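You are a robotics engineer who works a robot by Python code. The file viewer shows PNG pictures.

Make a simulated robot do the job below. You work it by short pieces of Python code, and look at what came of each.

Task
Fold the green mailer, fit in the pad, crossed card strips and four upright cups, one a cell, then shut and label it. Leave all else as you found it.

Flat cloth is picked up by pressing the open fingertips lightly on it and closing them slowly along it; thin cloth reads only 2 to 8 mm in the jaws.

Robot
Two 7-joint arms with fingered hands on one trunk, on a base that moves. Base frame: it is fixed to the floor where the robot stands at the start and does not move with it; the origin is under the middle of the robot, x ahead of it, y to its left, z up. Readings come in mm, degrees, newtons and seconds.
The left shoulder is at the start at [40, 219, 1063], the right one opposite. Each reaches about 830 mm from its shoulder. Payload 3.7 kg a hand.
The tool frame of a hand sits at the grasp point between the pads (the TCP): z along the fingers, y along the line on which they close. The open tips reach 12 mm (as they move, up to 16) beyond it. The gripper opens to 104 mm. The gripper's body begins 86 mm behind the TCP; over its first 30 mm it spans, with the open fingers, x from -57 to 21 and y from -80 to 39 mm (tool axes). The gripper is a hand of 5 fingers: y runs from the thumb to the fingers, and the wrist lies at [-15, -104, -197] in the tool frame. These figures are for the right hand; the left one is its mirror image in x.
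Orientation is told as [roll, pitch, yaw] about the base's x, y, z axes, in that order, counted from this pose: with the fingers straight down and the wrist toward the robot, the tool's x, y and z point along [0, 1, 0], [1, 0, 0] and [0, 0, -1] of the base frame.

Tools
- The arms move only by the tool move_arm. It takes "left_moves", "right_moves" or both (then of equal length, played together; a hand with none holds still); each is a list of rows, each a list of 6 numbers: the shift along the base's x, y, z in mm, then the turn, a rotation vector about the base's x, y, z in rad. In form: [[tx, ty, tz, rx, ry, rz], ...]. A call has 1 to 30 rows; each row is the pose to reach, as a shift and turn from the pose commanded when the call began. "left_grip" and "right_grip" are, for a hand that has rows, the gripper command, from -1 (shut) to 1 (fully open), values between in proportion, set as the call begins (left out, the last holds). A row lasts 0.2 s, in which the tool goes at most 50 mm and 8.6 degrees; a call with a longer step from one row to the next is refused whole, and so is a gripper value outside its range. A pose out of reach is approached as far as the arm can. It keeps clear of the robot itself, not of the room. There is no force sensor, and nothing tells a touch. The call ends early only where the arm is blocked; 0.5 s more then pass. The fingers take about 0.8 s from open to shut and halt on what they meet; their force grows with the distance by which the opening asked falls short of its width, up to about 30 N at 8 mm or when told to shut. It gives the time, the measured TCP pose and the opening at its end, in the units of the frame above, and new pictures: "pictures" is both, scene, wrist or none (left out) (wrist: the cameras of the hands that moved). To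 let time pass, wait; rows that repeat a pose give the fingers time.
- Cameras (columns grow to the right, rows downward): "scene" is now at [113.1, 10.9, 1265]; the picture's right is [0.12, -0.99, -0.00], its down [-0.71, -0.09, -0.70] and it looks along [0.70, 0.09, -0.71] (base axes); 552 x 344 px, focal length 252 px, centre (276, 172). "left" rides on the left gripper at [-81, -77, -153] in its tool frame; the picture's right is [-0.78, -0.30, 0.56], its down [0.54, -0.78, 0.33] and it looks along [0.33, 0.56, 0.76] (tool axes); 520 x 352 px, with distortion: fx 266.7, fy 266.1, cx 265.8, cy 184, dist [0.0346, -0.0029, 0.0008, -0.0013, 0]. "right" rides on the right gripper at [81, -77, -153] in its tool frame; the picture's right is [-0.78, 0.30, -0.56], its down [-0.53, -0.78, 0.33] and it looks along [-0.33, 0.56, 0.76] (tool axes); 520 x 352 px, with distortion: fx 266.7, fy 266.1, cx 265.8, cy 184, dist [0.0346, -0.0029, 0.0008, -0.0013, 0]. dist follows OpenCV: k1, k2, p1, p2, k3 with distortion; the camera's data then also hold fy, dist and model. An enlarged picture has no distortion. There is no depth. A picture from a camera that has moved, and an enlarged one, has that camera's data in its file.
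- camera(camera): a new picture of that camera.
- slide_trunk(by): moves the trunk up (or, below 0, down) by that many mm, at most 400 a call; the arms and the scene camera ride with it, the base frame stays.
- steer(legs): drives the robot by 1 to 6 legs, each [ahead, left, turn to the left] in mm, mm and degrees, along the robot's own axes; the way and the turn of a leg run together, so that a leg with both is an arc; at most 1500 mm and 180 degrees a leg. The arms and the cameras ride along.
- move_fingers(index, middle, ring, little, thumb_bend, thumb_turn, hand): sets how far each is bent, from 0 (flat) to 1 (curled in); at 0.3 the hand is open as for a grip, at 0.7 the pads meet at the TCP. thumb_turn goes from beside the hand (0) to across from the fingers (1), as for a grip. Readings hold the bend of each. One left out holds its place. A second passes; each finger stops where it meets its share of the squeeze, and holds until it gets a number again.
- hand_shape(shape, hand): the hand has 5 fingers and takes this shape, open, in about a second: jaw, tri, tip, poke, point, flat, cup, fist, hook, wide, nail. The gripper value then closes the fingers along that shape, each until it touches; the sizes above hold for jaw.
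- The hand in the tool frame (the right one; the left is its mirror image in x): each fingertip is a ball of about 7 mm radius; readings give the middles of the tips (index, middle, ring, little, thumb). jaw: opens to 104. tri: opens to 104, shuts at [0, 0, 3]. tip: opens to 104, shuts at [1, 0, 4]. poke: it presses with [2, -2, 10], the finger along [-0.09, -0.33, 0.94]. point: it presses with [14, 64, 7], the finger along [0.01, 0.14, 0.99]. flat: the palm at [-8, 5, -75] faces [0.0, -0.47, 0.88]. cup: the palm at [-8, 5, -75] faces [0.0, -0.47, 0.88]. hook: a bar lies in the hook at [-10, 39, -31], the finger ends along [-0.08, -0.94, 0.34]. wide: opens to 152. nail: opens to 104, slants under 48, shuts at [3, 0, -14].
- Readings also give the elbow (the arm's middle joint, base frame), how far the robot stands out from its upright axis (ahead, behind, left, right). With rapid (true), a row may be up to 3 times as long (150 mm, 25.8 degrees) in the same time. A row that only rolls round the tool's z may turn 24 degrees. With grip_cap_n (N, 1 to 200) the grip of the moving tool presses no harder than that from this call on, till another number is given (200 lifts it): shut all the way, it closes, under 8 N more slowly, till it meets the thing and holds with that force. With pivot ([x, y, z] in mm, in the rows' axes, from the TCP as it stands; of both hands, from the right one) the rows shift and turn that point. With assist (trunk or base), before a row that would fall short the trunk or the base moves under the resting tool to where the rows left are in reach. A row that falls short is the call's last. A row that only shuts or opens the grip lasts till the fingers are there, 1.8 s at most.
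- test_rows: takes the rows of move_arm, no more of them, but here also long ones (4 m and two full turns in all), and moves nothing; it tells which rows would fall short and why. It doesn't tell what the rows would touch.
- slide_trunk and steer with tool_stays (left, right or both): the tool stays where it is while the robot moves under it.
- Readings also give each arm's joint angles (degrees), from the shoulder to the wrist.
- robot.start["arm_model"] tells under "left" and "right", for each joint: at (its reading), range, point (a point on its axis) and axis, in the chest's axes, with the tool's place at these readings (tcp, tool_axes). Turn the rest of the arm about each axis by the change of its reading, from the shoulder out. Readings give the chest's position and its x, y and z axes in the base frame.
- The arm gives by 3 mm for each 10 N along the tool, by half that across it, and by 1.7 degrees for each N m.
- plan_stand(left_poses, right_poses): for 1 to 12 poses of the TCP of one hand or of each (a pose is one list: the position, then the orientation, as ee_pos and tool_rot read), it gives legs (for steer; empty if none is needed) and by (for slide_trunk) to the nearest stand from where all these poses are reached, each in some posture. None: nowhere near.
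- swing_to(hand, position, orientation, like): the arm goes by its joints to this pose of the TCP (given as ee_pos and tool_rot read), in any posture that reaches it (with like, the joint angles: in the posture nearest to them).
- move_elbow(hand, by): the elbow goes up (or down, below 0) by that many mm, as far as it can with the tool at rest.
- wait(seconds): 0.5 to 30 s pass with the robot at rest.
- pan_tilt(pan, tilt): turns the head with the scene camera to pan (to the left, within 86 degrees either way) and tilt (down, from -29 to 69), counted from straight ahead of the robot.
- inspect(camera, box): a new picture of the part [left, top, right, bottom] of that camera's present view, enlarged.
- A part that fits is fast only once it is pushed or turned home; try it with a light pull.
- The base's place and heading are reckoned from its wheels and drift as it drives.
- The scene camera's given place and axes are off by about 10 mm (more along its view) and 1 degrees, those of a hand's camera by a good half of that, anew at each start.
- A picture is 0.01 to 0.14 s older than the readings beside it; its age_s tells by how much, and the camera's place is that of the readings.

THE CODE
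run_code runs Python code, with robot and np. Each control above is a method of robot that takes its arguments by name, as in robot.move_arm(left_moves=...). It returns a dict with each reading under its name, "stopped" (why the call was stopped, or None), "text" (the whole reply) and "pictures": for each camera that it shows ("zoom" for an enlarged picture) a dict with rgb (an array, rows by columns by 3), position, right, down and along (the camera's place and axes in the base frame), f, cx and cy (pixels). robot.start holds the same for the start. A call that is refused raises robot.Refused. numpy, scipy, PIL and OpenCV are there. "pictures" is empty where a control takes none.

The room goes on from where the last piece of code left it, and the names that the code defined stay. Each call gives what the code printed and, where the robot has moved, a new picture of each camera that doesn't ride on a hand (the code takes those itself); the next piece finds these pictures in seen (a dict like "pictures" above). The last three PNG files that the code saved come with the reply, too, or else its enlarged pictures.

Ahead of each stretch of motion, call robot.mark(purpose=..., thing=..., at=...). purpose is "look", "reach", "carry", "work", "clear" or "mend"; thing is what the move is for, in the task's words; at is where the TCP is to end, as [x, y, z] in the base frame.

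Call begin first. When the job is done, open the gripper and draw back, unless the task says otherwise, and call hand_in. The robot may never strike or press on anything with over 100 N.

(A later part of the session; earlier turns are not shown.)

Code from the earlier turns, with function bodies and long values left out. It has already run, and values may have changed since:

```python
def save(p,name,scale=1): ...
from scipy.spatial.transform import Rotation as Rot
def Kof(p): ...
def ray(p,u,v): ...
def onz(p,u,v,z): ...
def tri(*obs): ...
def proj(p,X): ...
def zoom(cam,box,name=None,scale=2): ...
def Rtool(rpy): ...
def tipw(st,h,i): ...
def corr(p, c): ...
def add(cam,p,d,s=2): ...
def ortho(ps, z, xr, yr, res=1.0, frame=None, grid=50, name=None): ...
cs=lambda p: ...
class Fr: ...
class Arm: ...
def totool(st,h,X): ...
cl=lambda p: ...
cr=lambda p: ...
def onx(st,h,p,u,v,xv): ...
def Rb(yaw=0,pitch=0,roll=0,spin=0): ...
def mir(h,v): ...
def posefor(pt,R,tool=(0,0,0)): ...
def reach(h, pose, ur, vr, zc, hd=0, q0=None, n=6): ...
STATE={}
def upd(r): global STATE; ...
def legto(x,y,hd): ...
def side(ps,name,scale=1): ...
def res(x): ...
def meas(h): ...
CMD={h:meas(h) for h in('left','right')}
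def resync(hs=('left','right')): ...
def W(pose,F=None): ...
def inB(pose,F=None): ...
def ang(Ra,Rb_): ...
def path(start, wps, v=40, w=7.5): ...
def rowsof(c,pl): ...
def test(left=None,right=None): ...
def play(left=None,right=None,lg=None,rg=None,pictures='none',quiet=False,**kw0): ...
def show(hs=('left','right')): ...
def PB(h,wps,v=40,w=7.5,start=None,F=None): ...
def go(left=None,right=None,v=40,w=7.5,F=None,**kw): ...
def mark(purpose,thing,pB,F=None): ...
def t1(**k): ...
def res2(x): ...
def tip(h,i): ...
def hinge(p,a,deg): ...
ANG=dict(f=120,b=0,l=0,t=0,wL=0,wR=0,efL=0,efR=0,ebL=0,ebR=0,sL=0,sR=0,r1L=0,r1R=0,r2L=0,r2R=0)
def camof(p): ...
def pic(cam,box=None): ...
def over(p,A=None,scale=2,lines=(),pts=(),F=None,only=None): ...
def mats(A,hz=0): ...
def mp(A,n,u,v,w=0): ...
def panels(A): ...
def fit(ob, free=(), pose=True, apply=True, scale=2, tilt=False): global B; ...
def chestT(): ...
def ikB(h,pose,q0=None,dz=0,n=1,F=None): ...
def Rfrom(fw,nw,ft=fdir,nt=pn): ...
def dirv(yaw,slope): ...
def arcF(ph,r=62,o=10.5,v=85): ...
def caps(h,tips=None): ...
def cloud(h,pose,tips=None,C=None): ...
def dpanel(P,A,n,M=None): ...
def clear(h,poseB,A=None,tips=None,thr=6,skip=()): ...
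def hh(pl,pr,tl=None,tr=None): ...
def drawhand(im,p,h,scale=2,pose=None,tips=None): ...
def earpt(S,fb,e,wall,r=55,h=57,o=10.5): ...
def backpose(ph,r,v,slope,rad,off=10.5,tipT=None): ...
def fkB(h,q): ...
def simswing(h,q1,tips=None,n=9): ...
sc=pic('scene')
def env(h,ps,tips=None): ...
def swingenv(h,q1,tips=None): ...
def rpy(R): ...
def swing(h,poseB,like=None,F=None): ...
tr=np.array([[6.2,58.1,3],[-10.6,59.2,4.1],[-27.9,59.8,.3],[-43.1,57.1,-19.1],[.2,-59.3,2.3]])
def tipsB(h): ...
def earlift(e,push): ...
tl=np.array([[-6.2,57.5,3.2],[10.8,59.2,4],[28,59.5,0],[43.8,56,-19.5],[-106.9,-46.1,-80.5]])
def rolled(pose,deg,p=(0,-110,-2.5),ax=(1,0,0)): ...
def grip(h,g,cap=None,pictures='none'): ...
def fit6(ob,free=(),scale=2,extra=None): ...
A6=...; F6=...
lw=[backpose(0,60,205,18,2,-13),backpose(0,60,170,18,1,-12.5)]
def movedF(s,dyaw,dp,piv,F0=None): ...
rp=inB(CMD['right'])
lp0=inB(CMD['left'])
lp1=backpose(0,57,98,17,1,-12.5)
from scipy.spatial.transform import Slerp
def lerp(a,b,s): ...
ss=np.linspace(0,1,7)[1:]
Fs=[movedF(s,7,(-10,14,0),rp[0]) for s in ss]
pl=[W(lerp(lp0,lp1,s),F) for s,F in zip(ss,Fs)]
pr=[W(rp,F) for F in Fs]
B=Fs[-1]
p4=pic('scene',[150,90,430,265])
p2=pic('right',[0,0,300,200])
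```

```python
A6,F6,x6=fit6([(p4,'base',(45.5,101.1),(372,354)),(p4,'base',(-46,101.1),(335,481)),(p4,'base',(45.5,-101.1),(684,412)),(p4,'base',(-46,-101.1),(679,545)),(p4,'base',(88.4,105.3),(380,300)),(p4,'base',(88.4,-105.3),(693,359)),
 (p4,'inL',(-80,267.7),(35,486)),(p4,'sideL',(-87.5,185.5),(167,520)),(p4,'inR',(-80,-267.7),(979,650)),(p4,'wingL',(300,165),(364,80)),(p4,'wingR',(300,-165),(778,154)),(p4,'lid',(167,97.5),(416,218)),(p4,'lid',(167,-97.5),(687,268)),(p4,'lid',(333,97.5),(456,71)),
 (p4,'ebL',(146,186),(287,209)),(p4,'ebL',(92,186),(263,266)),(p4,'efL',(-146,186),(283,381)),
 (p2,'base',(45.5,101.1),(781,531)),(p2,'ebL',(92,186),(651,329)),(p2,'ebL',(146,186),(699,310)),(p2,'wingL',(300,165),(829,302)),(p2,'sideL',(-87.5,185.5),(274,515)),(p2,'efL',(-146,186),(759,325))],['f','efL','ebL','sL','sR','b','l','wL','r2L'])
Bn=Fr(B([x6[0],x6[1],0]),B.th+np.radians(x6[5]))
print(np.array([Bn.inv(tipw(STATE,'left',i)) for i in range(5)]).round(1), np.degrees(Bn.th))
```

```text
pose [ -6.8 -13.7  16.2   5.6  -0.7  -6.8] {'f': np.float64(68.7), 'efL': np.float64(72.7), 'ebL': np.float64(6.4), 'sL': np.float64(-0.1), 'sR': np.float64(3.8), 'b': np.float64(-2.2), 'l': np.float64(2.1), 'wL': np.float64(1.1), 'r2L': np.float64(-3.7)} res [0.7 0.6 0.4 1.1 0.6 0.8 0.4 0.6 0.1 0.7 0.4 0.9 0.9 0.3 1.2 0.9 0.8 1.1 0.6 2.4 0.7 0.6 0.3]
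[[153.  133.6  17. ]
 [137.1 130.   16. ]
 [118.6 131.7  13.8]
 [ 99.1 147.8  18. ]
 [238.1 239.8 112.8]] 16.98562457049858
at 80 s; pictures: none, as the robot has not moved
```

```python
B=Bn;ANG.update(f=66,efL=72);show()
key=[(0,57,98,17,1,-12.5),(25,56,95,16,0,10.5),(50,56,88,2,-4,10.5),(75,56,84,-10,-8,10.5),(100,56,80,-15,-10,10.5),(125,56,80,-18,-10,10.5),(145,56,80,-22,-10,10.5),(163,56,80,-26,-8,10.5)]
holdF=((-101,48,9.5),Rb(15,-3))
for dz in (0,-60):
  q=None
  for k in key:
    ps=backpose(*k);q,e=ikB('left',ps,q,dz=dz);print(k,np.round(q),round(e),clear('left',ps,dict(ANG,b=k[0],l=-max(0,k[0]-135)),tl,thr=-1) if dz else hh(ps,holdF,tl,tr))
for b,l in((130,0),(140,0),(150,-15),(163,-30),(163,-40)): print(b,l,clear('right',holdF,dict(ANG,b=b,l=l),tr,thr=5,skip=('base',)))
print(*[np.round(t) for t in ikB('right',holdF,dz=-60)])
```

```text
left tcpB [145.4 140.3  73.2] err [0.2 1.  2.1] ang 0.4 open 152.0 bend [0.31, 0.31, 0.3, 0.32, 0.08, 0.05] q [ 45  35 -33  58 104 -81  96]
right tcpB [-105.3   31.3   66.7] err [-1.5 -0.3 -0.1] ang 0.4 open 0.0 bend [0.69, 0.71, 0.72, 0.72, 0.69, 1.0] q [  30    9  -87  129  -31 -102   75]
(0, 57, 98, 17, 1, -12.5) [ 52.  28. -36.  47. 102. -86.  89.] 0 t3-t0 150
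(25, 56, 95, 16, 0, 10.5) [ 37.  34. -30.  67. 103. -72.  73.] 0 t3-t0 151
(50, 56, 88, 2, -4, 10.5) [ 34.  30. -22.  59. 113. -79.  38.] 0 t2-f1 152
(75, 56, 84, -10, -8, 10.5) [ 38.  27. -21.  50. 114. -91.   8.] 0 t2-f1 140
(100, 56, 80, -15, -10, 10.5) [ 33.  28. -18.  59. 113. -90. -13.] 0 t0-f1 115
(125, 56, 80, -18, -10, 10.5) [ 26.  29. -14.  67. 112. -88. -35.] 0 t0-f1 84
(145, 56, 80, -22, -10, 10.5) [ 22.  29. -12.  71. 110. -87. -54.] 0 t0-f1 63
(163, 56, 80, -26, -8, 10.5) [ 20.  29. -10.  72. 107. -87. -73.] 0 t0-f1 52
(0, 57, 98, 17, 1, -12.5) [ 54.  31. -36.  55. 104. -88.  99.] 0 []
(25, 56, 95, 16, 0, 10.5) [ 40.  37. -29.  74. 103. -73.  83.] 0 ['back-f0 -1', 'back-t0 -4', 'ebL-f0 -8', 'ebL-f1 -10', 'ebL-f2 -10', 'ebL-f3 -10', 'ebL-palm -1', 'ebL-t0 -6', 'ebL-t3 -3', 'table-f3 -2', 'table-t3 -4']
(50, 56, 88, 2, -4, 10.5) [ 36.  33. -21.  69. 113. -78.  48.] 0 ['back-f0 -2', 'back-t0 -1', 'ebL-f0 -3', 'ebL-f3 -5', 'ebL-palm -11', 'ebL-t0 -1']
(75, 56, 84, -10, -8, 10.5) [ 38.  30. -18.  62. 116. -89.  19.] 0 []
(100, 56, 80, -15, -10, 10.5) [ 34.  31. -15.  69. 114. -90.  -2.] 0 []
(125, 56, 80, -18, -10, 10.5) [ 27.  31. -11.  76. 112. -88. -25.] 0 []
(145, 56, 80, -22, -10, 10.5) [ 23.  31.  -8.  80. 110. -88. -44.] 0 []
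(163, 56, 80, -26, -8, 10.5) [ 21.  30.  -7.  81. 107. -88. -62.] 0 []
130 0 ['front-th -1', 'table-t0 -2', 'table-t1 -3', 'table-t2 1']
140 0 ['front-th -1', 'tuck-wrist -22', 'table-t0 -2', 'table-t1 -3', 'table-t2 1']
150 -15 ['front-th -1', 'tuck-wrist -16', 'table-t0 -2', 'table-t1 -3', 'table-t2 1']
163 -30 ['front-th -1', 'lid-f1 2', 'lid-f2 -3', 'lid-f3 -2', 'lid-palm -6', 'lid-wrist 2', 'tuck-wrist -15', 'table-t0 -2', 'table-t1 -3', 'table-t2 1']
163 -40 ['front-th -1', 'table-t0 -2', 'table-t1 -3', 'table-t2 1']
[  49.    0.  -76.  118.   19. -113.   74.] 0.0
at 80 s; pictures: none, as the robot has not moved
```

```python
mark('reach','back wall of the mailer',backpose(*key[0])[0])
go(left=[backpose(0,58,97,17,1,-13)],v=14)
rp=inB(CMD['right'])
mark('work','hold down the base of the mailer',holdF[0])
go(right=[rolled((rp[0],rp[1]),-6)],v=10)
lw=[backpose(12,58,96,18,0,-1),backpose(27,58,95,19,0,10.5)]
rw=[((-104,40,42),Rb(10,10)),((-102,46,22),Rb(15,-3)),holdF+(7,)]
pr=PB('right',rw,12,5);pl=PB('left',lw,12,3.2);print(len(pl),len(pr));t1(left=pl,right=pr)
grip('right',1)
play(left=pl,right=pr);print(tipsB('left'),tipsB('right'))
p4=pic('scene',[150,70,430,245]);over(p4,dict(ANG,b=27)).save('a.png')
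p2=pic('right');over(p2,dict(ANG,b=27)).save('b.png')
```

```text
left tcpB [154.1 106.5  71. ] err [-0.9  0.2 -0.6] ang 0.5 open 152.0 bend [0.31, 0.29, 0.3, 0.33, 0.08, 0.06] q [ 51  28 -36  48 102 -86  91]
right tcpB [-102.5   37.5   49.5] err [ 1.4 -0.5 -2.2] ang 0.0 open 0.0 bend [0.68, 0.71, 0.72, 0.72, 0.69, 1.0] q [  31    6  -88  125  -31 -104   72]
9 8
every row is in reach
right tcpB [-103.7   37.6   49.4] err [ 0.1 -0.4 -2.3] ang 0.3 open 96.0 bend [0.31, 0.3, 0.3, 0.33, 0.33, 0.97] q [  30    6  -88  125  -31 -104   72]
left tcpB [125.6 103.3  75. ] err [-0.   1.2  0.6] ang 0.4 open 153.0 bend [0.29, 0.32, 0.3, 0.33, 0.07, 0.06] q [ 36  35 -29  72  99 -69  76]
right tcpB [-99.7  48.9  16. ] err [1.3 0.9 6.5] ang 1.9 open 94.9 bend [0.31, 0.32, 0.3, 0.32, 0.33, 0.97] q [  29   -1  -70  115   -4 -107   58]
[[157.6  98.   25.4]
 [142.7  96.5  19.6]
 [127.4 101.1   8.8]
 [111.6 119.1   6.1]
 [201.4 187.1 160.4]] [[ -44.3   69.3   11.7]
 [ -43.2   51.    11.3]
 [ -36.    37.9   15.2]
 [ -35.9   22.6   33.7]
 [-157.6   34.6   15.6]]
at 92 s; pictures: scene, a.png, b.png
```

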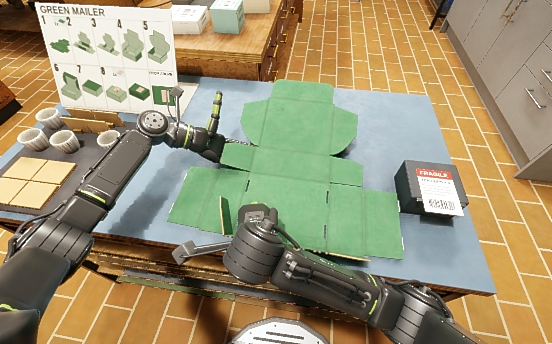

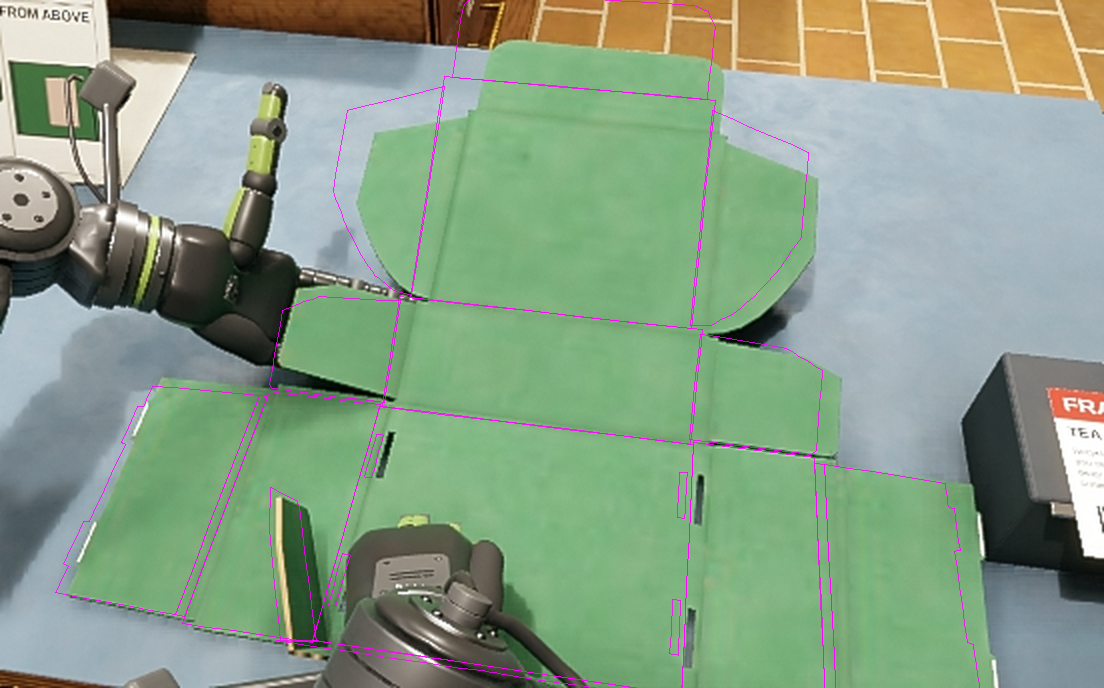

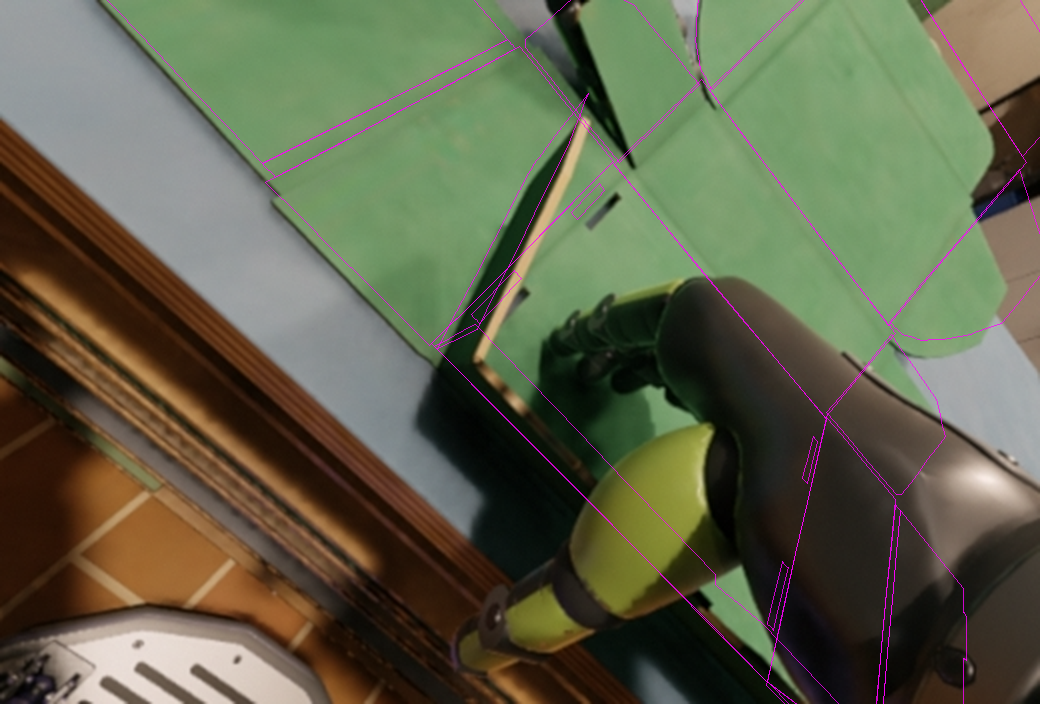

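```python
ANG.update(b=20)
A6,F6,x6=fit6([(p4,'base',(45.5,101.1),(386,455)),(p4,'base',(45.5,-101.1),(699,500)),(p4,'base',(-46,-101.1),(691,638)),(p4,'base',(88.4,105.3),(394,399)),(p4,'base',(88.4,-105.3),(707,443)),
 (p4,'inL',(-80,267.7),(69,596)),(p4,'inL',(80,267.7),(162,378)),(p4,'sideL',(-87.5,185.5),(187,625)),(p4,'inR',(80,-267.7),(973,484)),(p4,'wingL',(300,165),(374,133)),(p4,'wingR',(300,-165),(818,179)),(p4,'lid',(167,97.5),(428,299)),(p4,'lid',(167,-97.5),(707,335)),(p4,'lid',(333,97.5),(468,110)),(p4,'lid',(333,-97.5),(727,135)),
 (p4,'ebL',(146,186),(297,291)),(p4,'ebL',(92,186),(278,361)),(p4,'efL',(-146,186),(281,498)),
 (p2,'base',(45.5,101.1),(603,211)),(p2,'base',(88.4,105.3),(634,166)),(p2,'sideL',(-87.5,185.5),(275,201)),(p2,'efL',(-146,186),(588,120)),(p2,'lid',(167,97.5),(713,104)),(p2,'lid',(167,-97.5),(893,345))],['f','efL','ebL','sL','sR','b','l','wL','wR'])
for n,q in [('base',(86,106)),('base',(86,-106)),('base',(-86,106)),('base',(-86,-106)),('base',(-44,60))]: print(n,q,B.inv(F6(mp(A6,n,*q))).round(1))
```

```text
pose [-5.  -7.5  3.6 -0.5 -4.3 -1.3] {'f': np.float64(69.2), 'efL': np.float64(71.7), 'ebL': np.float64(23.2), 'sL': np.float64(0.8), 'sR': np.float64(2.6), 'b': np.float64(11.0), 'l': np.float64(-0.1), 'wL': np.float64(3.4), 'wR': np.float64(2.3)} res [0.6 0.9 2.3 0.9 0.6 1.  0.1 2.7 0.1 0.1 0.3 0.4 0.6 0.6 0.1 0.5 0.5 0.6 0.7 0.8 0.2 0.5 2.1 3.1]
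base (86, 106) [83.1 96.6  9.1]
base (86, -106) [  78.3 -115.4   10.9]
base (-86, 106) [-88.4 100.3  -3.7]
base (-86, -106) [ -93.2 -111.6   -1.9]
base (-44, 60) [-47.5  53.4  -0.1]
at 92 s; pictures: none, as the robot has not moved
```

```python
B=Fr(B([x6[0],x6[1],0]),B.th+np.radians(x6[5]));ANG.update(f=69,efL=72,b=20)
rp=inB(CMD['right']);show();print(tipsB('left'))
lw=[backpose(30,60,96,16,0,10.5),backpose(45,59,90,5,-3,10.5),backpose(62,58,86,-5,-6,10.5)]
rw=[(rp[0]+[0,0,-6.5],rp[1],4)]
mark('work','fold up the back wall of the mailer',lw[-1][0])
go(left=lw,right=rw,v=12,w=6);print(tipsB('left'),tipsB('right'))
p4=pic('scene',[130,20,450,260]);over(p4,dict(ANG,b=62)).save('a.png')
p2=pic('right');over(p2,dict(ANG,b=62)).save('b.png')
```

```text
left tcpB [128.2 113.7  75. ] err [-0.1  1.2  0.6] ang 0.4 open 153.0 bend [0.29, 0.32, 0.3, 0.33, 0.07, 0.06] q [ 36  35 -29  72  99 -69  76]
right tcpB [-95.9  54.4  16. ] err [1.3 1.  6.5] ang 1.9 open 94.9 bend [0.31, 0.32, 0.3, 0.32, 0.33, 0.97] q [  29   -1  -70  115   -4 -107   58]
[[160.3 109.1  25.4]
 [145.4 107.2  19.6]
 [130.  111.5   8.8]
 [113.8 129.1   6.1]
 [202.1 199.2 160.4]]
left tcpB [ 85.4 115.3  85. ] err [1.  0.2 2.5] ang 0.3 open 152.1 bend [0.3, 0.3, 0.3, 0.33, 0.07, 0.06] q [ 37  27 -20  53 113 -87  24]
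right tcpB [-96.   54.2  12.8] err [1.2 0.8 9.8] ang 2.5 open 96.4 bend [0.31, 0.29, 0.3, 0.31, 0.33, 0.97] q [  29    0  -71  115   -4 -106   58]
[[130.8  86.1  65.3]
 [125.3  87.1  50. ]
 [118.2  92.   32.4]
 [114.4 111.7  19.1]
 [136.  198.3 188. ]] [[ -41.    75.7    9.2]
 [ -33.8   60.     8.4]
 [ -32.    44.5   12.6]
 [ -30.4   27.9   30.1]
 [-153.5   38.5   11.6]]
at 95 s; pictures: scene, a.png, b.png
```

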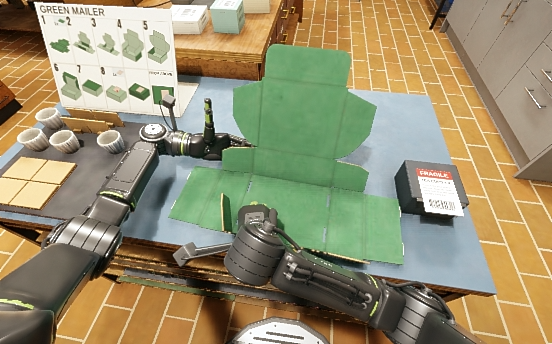

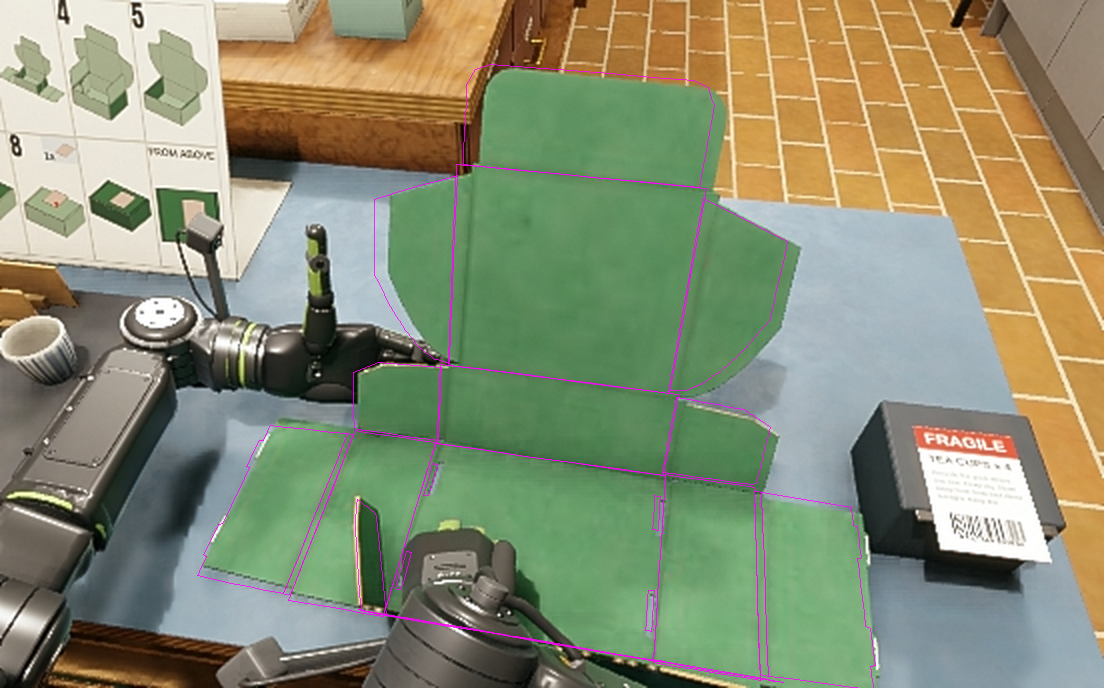

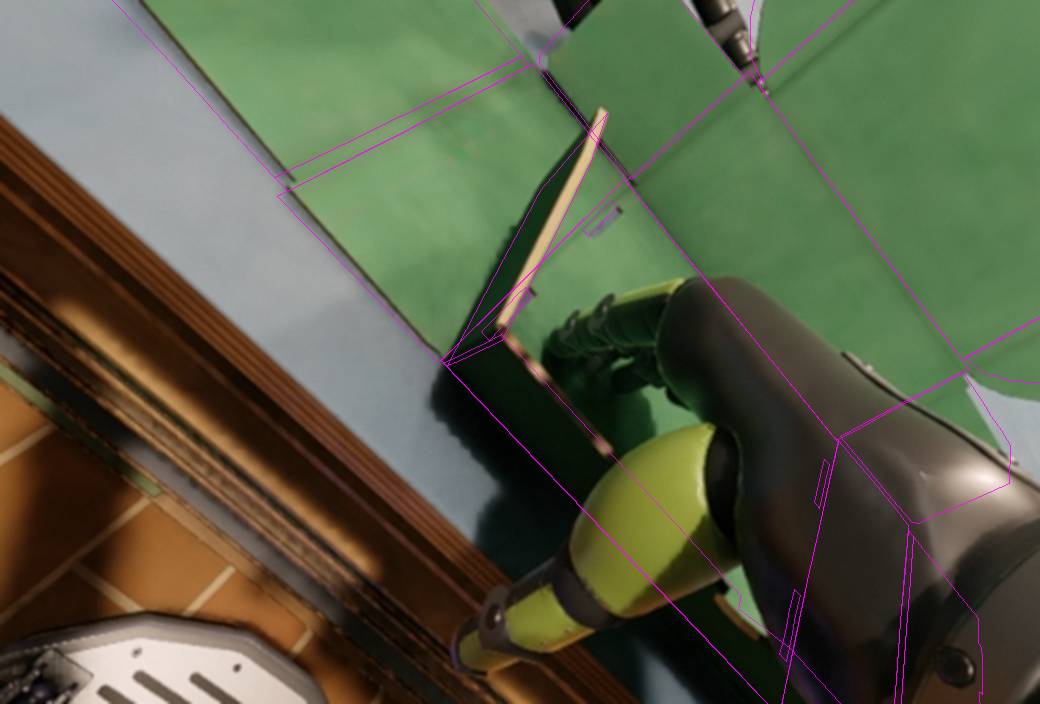

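```python
B=Fr(B([1,-2,0]),B.th+np.radians(-1.0))
lw=[backpose(80,57,83,-11,-8,10.5),backpose(102,56,80,-16,-10,10.5),backpose(130,56,80,-19,-10,10.5)]
mark('work','crease the back wall of the mailer',lw[-1][0])
go(left=lw,v=14,w=7);show(['right']);print(tipsB('left'),tipsB('right'))
p4=pic('scene');over(p4,dict(ANG,b=130)).save('a.png')
p2=pic('right');over(p2,dict(ANG,b=130)).save('b.png')
p3=pic('left');over(p3,dict(ANG,b=130)).save('c.png')
```

```text
left tcpB [ 12.1 120.1  37.2] err [-2.6  0.7  0.9] ang 0.4 open 151.6 bend [0.3, 0.3, 0.3, 0.33, 0.07, 0.06] q [ 27  28 -14  67 111 -90 -40]
right tcpB [-98.9  54.6  12.7] err [0.2 1.  9.7] ang 2.5 open 96.3 bend [0.31, 0.31, 0.3, 0.31, 0.33, 0.97] q [  29    0  -70  115   -4 -105   58]
[[ 43.3  78.2  65.2]
 [ 55.8  81.2  51.7]
 [ 69.3  86.8  40.3]
 [ 82.7 106.2  35.5]
 [-50.6 193.3 141. ]] [[ -44.4   77.4    9.1]
 [ -40.3   60.7    8.1]
 [ -34.8   46.4   12.5]
 [ -32.7   29.1   30.8]
 [-156.1   37.7   11.5]]
at 99 s; pictures: scene, a.png, b.png, c.png
```

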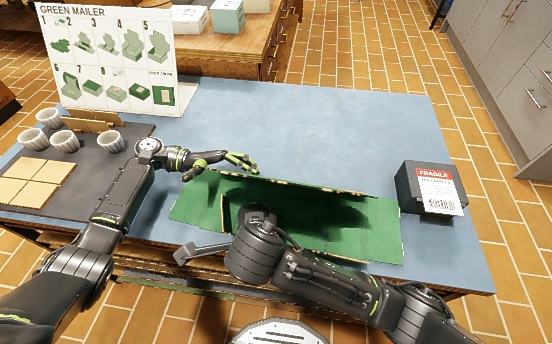

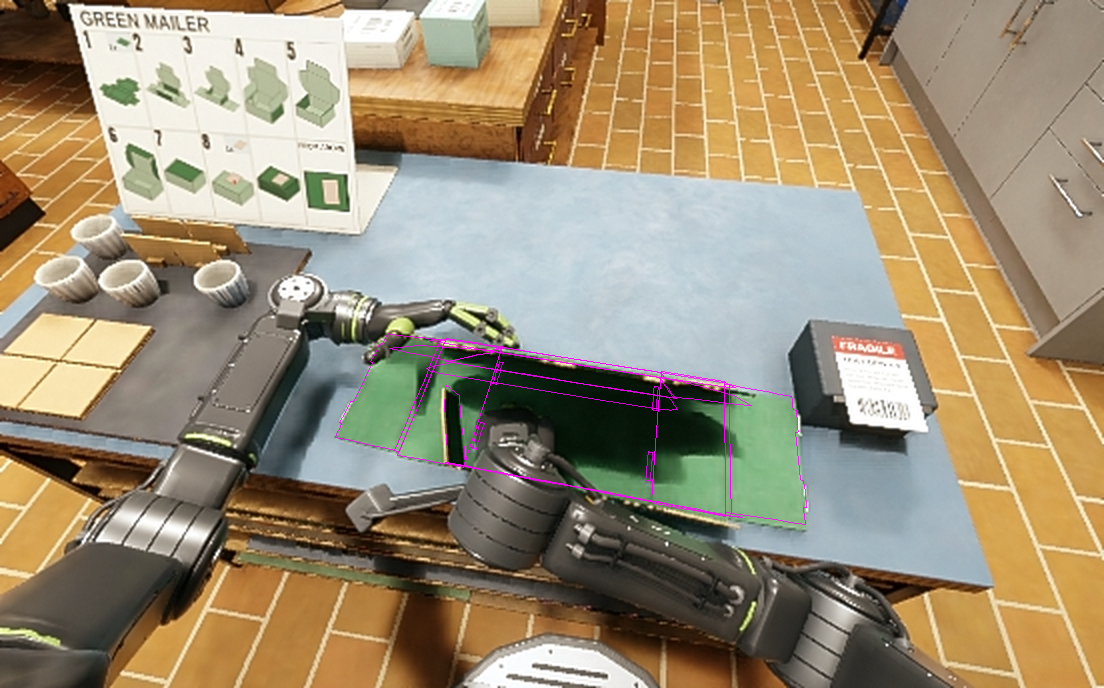

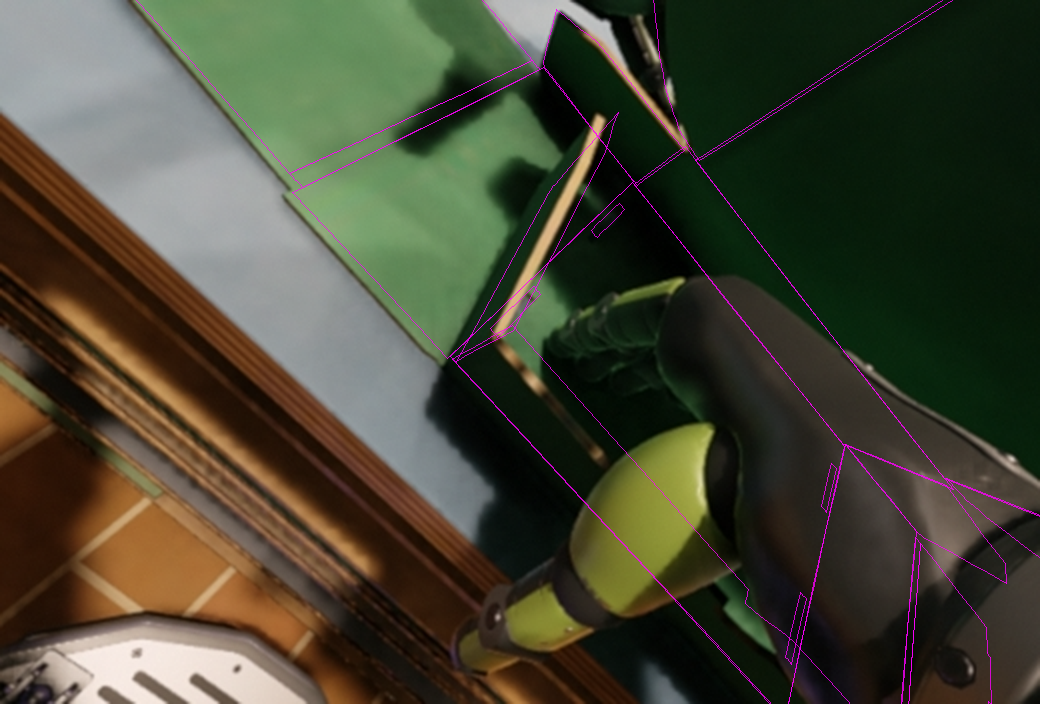

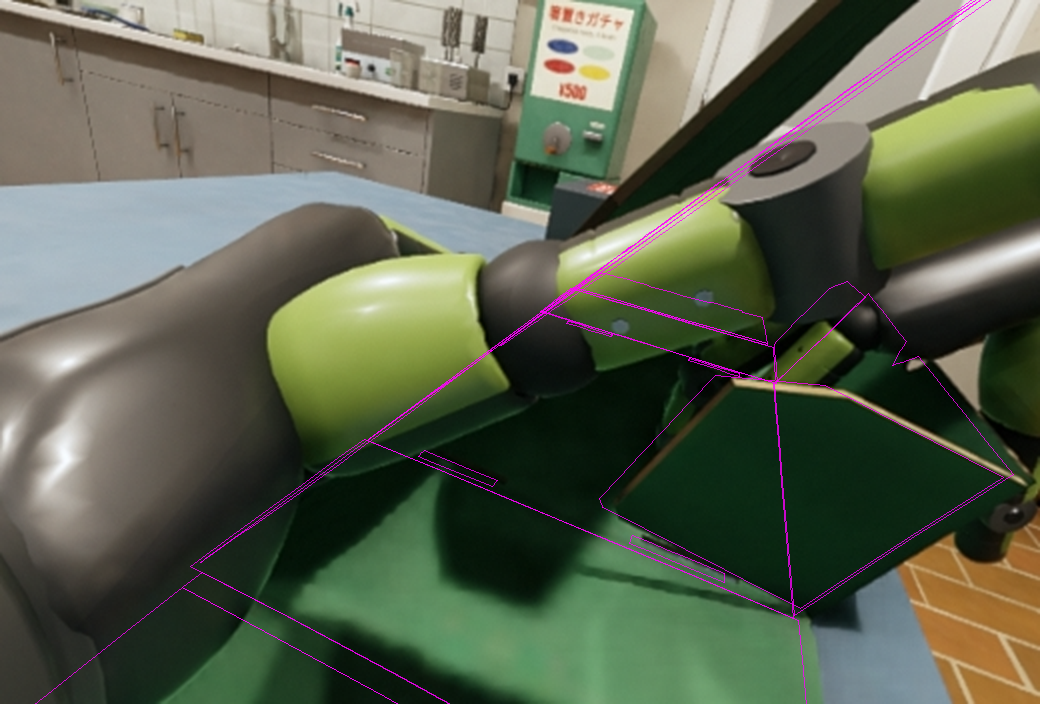

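```python
lw=[backpose(148,56,80,-22,-10,10.5),backpose(167,56,80,-26,-8,10.5)]
go(left=lw,v=10,w=6);show(['right']);print(tipsB('left'),tipsB('right'))
p2=pic('right');over(p2,dict(ANG,b=162,l=-30)).save('b.png')
p3=pic('left');over(p3,dict(ANG,b=162,l=-30)).save('c.png')
```

```text
left tcpB [ 13.1 125.2   4.9] err [ 4.   0.5 13.9] ang 2.6 open 157.6 bend [0.23, 0.29, 0.3, 0.33, 0.07, 0.06] q [ 21  26  -9  71 108 -88 -76]
right tcpB [-98.5  55.8  12.8] err [0.6 2.1 9.8] ang 2.2 open 101.2 bend [0.31, 0.3, 0.3, 0.31, 0.33, 0.97] q [  29    0  -70  115   -4 -105   58]
[[ 25.7  77.1  51.4]
 [ 40.3  81.4  41. ]
 [ 56.   87.6  38.7]
 [ 70.4 106.1  44.2]
 [-96.1 198.9  56.9]] [[ -44.1   78.7    8.9]
 [ -38.8   62.5    8.3]
 [ -34.4   47.6   12.2]
 [ -32.1   30.4   30.6]
 [-155.7   38.7   11.9]]
at 102 s; pictures: scene, b.png, c.png
```

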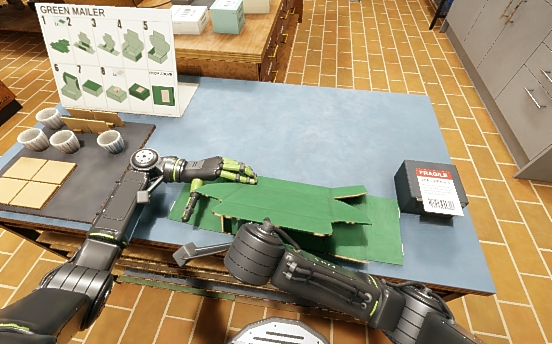

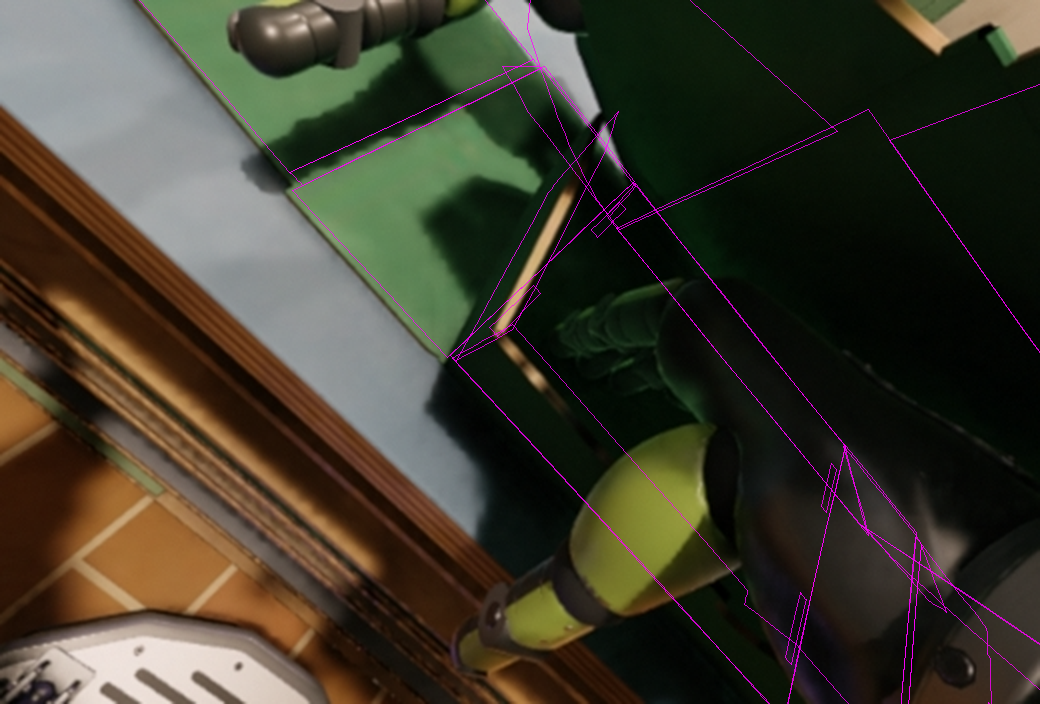

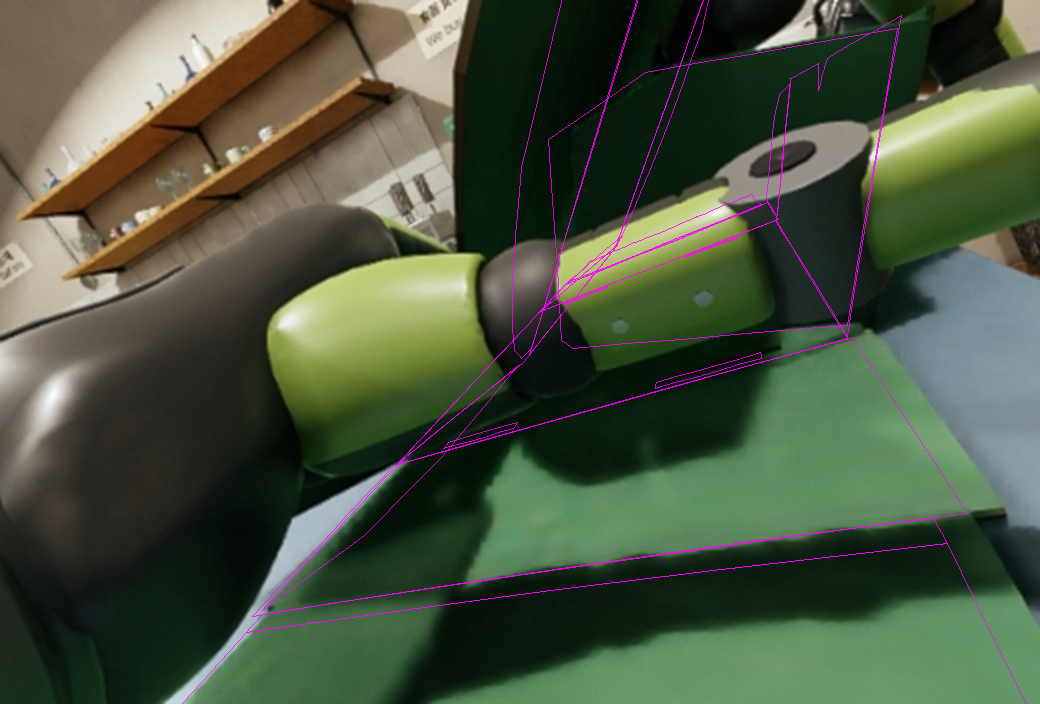

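```python
P,Rr,N=cloud('left',inB(meas('left')));print({n:round((P[N==n,2]-Rr[N==n]).min(),1) for n in set(N)},P[N=='cam'][-1])
lw=[backpose(140,56,80,-20,-10,10.5),backpose(110,56,80,-16,-10,10.5),backpose(80,56,84,-12,-10,10.5),backpose(55,58,92,-8,-10,12)]
mark('clear','back wall of the mailer',lw[-1][0])
go(left=lw,v=22,w=8);print(tipsB('left'))
p4=pic('scene',[130,10,450,270]);over(p4).save('a.png')
p2=pic('right');over(p2).save('b.png')
```

```text
{np.str_('f1'): np.float64(43.7), np.str_('wrist'): np.float64(21.4), np.str_('th'): np.float64(37.7), np.str_('t3'): np.float64(36.7), np.str_('palm'): np.float64(39.1), np.str_('f0'): np.float64(48.1), np.str_('t1'): np.float64(33.5), np.str_('f2'): np.float64(40.0), np.str_('t0'): np.float64(43.9), np.str_('f3'): np.float64(42.3), np.str_('t4'): np.float64(48.5), np.str_('t2'): np.float64(31.2), np.str_('cam'): np.float64(61.3)} [-81.43 284.08  84.53]
left tcpB [ 97.2 124.6  84.4] err [-1.2  1.9  2.1] ang 0.2 open 150.2 bend [0.33, 0.3, 0.3, 0.33, 0.07, 0.06] q [ 49  22 -25  34 110 -97  22]
[[135.   93.3  59.9]
 [127.9  93.6  42.6]
 [121.  100.8  27.3]
 [117.3 121.3  15.3]
 [167.3 198.8 182.6]]
at 106 s; pictures: scene, a.png, b.png
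```

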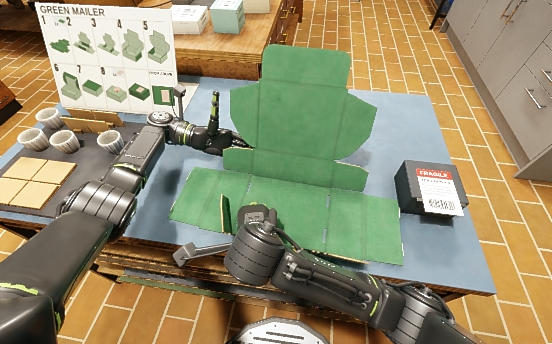

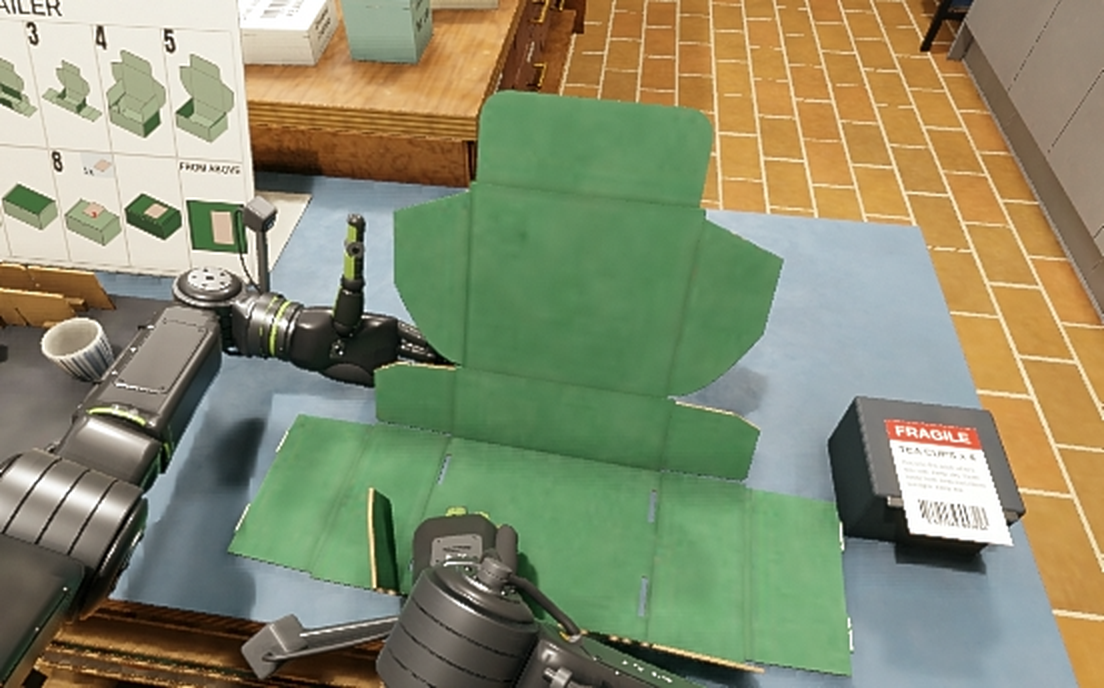

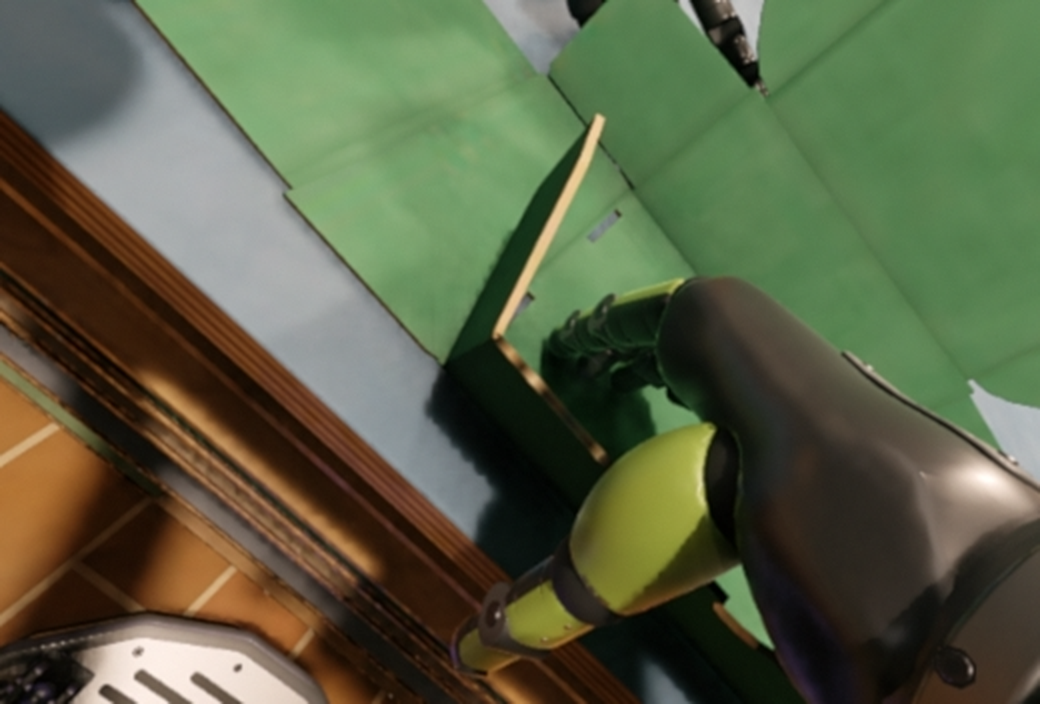

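```python
ANG.update(b=58,f=69,ebL=5)
fit([(p4,'base',(45.5,101.1),(444,469)),(p4,'base',(45.5,-101.1),(652,506)),(p4,'base',(-46,-101.1),(643,596)),(p4,'inL',(-80,267.7),(228,552)),(p4,'inR',(-80,-267.7),(851,674)),
 (p4,'lid',(167,97.5),(460,366)),(p4,'lid',(167,-97.5),(669,397)),(p4,'lid',(333,97.5),(470,182)),(p4,'lid',(333,-97.5),(706,208)),(p4,'efL',(-146,186),(372,489)),(p4,'ebL',(146,186),(375,373)),
 (p2,'base',(45.5,101.1),(604,226)),(p2,'base',(88.4,105.3),(634,188)),(p2,'sideL',(-87.5,185.5),(285,195)),(p2,'efL',(-146,186),(604,118)),(p2,'lid',(167,97.5),(766,94)),(p2,'front',(-164.3,105),(503,335))],['f','efL','ebL','b','l'])
def earpose(e,ph,r=56,h=54,slope=0,rad=-8):
    return posefor(earpt('L','b',e,ph,r,h),backpose(ph,0,0,slope,rad)[1],tl[1])
seq=[(3,55,50,56,-6),(30,58,52,54,0),(60,58,54,52,8),(90,54,54,50,14),(110,49,54,50,18),(126,44,54,50,20)]
lw=[earpose(*s) for s in seq]
for s,q in zip(seq,lw): print(s,q[0].round(),clear('left',q,dict(ANG,b=s[1],ebL=s[0]),tl,thr=2),hh(q,inB(CMD['right']),tl),np.round(env('left',q,tl)))
t1(left=PB('left',lw,16))
```

```text
shift [-5.3 -0.9] turn -0.5 {'f': np.float64(69.6), 'efL': np.float64(70.3), 'ebL': np.float64(0.4), 'b': np.float64(63.7), 'l': np.float64(1.5)} res [1.  0.2 0.7 1.5 1.5 0.9 1.2 0.5 0.3 0.3 0.8 0.9 0.5 1.2 1.4 2.4 0.1]
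(3, 55, 50, 56, -6) [ 92. 184.  83.] ['ebL-t0 -1', 'ebL-t1 0'] t2-t0 165 [ 43. 180.   3.]
(30, 58, 52, 54, 0) [ 63. 178.  95.] ['ebL-t0 -1', 'ebL-t1 0'] t2-f1 146 [ 69. 129.  19.]
(60, 58, 54, 52, 8) [ 38. 156. 107.] ['ebL-t0 -1', 'ebL-t1 0'] t2-f1 120 [96. 83. 32.]
(90, 54, 54, 50, 14) [ 32. 125. 116.] ['ebL-t0 -1', 'ebL-t1 0'] t2-f1 100 [999.  35.  41.]
(110, 49, 54, 50, 18) [ 41. 102. 121.] ['ebL-t0 -0', 'ebL-t1 0'] t3-f1 96 [999.  34.  45.]
(126, 44, 54, 50, 20) [ 55.  85. 121.] ['ebL-t0 0', 'ebL-t1 1'] t3-f1 95 [999.  49.  44.]
every row is in reach
at 106 s; pictures: scene
```

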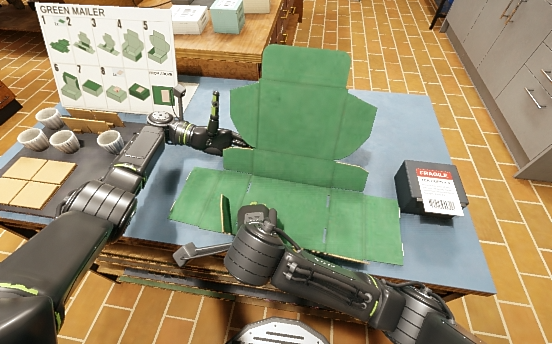

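```python
CUP1=onz(sc,110,136,868)
def cupclear(h,q,tips=None):
    P,Rr,N=cloud(h,W(q),tips);d=np.hypot(np.maximum(np.linalg.norm(P[:,:2]-CUP1[:2],axis=1)-40,0),np.maximum(P[:,2]-875,0))-Rr;return round(d.min())
seq=[(2,62,45,56,-2,-14),(28,66,52,54,4,-10),(60,66,54,52,10,-8),(90,62,54,50,14,-8),(110,57,54,50,18,-8),(127,52,54,50,20,-8)]
lw=[earpose(*s) for s in seq]
print([cupclear('left',q,tl) for q in lw],[clear('left',q,dict(ANG,b=s[1],ebL=s[0]),tl,thr=-1.5) for s,q in zip(seq,lw)])
mark('work','fold the back left ear of the mailer',lw[-1][0])
go(left=lw,v=16)
p2=pic('right');over(p2,dict(ANG,b=54,ebL=125),only=['back','eb']).save('b.png')
lw=[earpose(95,60,56,50,16,-8),earpose(62,62,62,50,16,-4),earpose(35,62,80,50,20,0)]
mark('clear','back left ear of the mailer',lw[-1][0])
go(left=lw,v=25);print(tipsB('left'))
p4=pic('scene',[130,10,450,270]);over(p4,dict(ANG,b=60,ebL=66),only=['back','eb','lid']).save('a.png')
p3=pic('right');over(p3,dict(ANG,b=60,ebL=66),only=['back','eb','lid']).save('c.png')
```

```text
[30, 47, 97, 138, 166, 180] [[], ['ebL-t0 -2'], [], [], [], []]
left tcpB [ 37.9  82.9 116. ] err [-0.8 -1.2  0.7] ang 0.2 open 150.3 bend [0.33, 0.28, 0.3, 0.33, 0.07, 0.06] q [ 20  44 -23 103  96 -57  67]
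left tcpB [ 27.3 181.1  99.3] err [-2.5 -0.2  0.4] ang 0.2 open 150.6 bend [0.32, 0.3, 0.3, 0.33, 0.07, 0.06] q [  6  44  -6  93 114 -59  38]
[[ 79.4 175.3  79.7]
 [ 73.7 175.   61.9]
 [ 68.  178.8  47.6]
 [ 55.2 197.3  34.9]
 [ 38.8 265.4 212.6]]
at 110 s; pictures: scene, b.png, a.png, c.png
```

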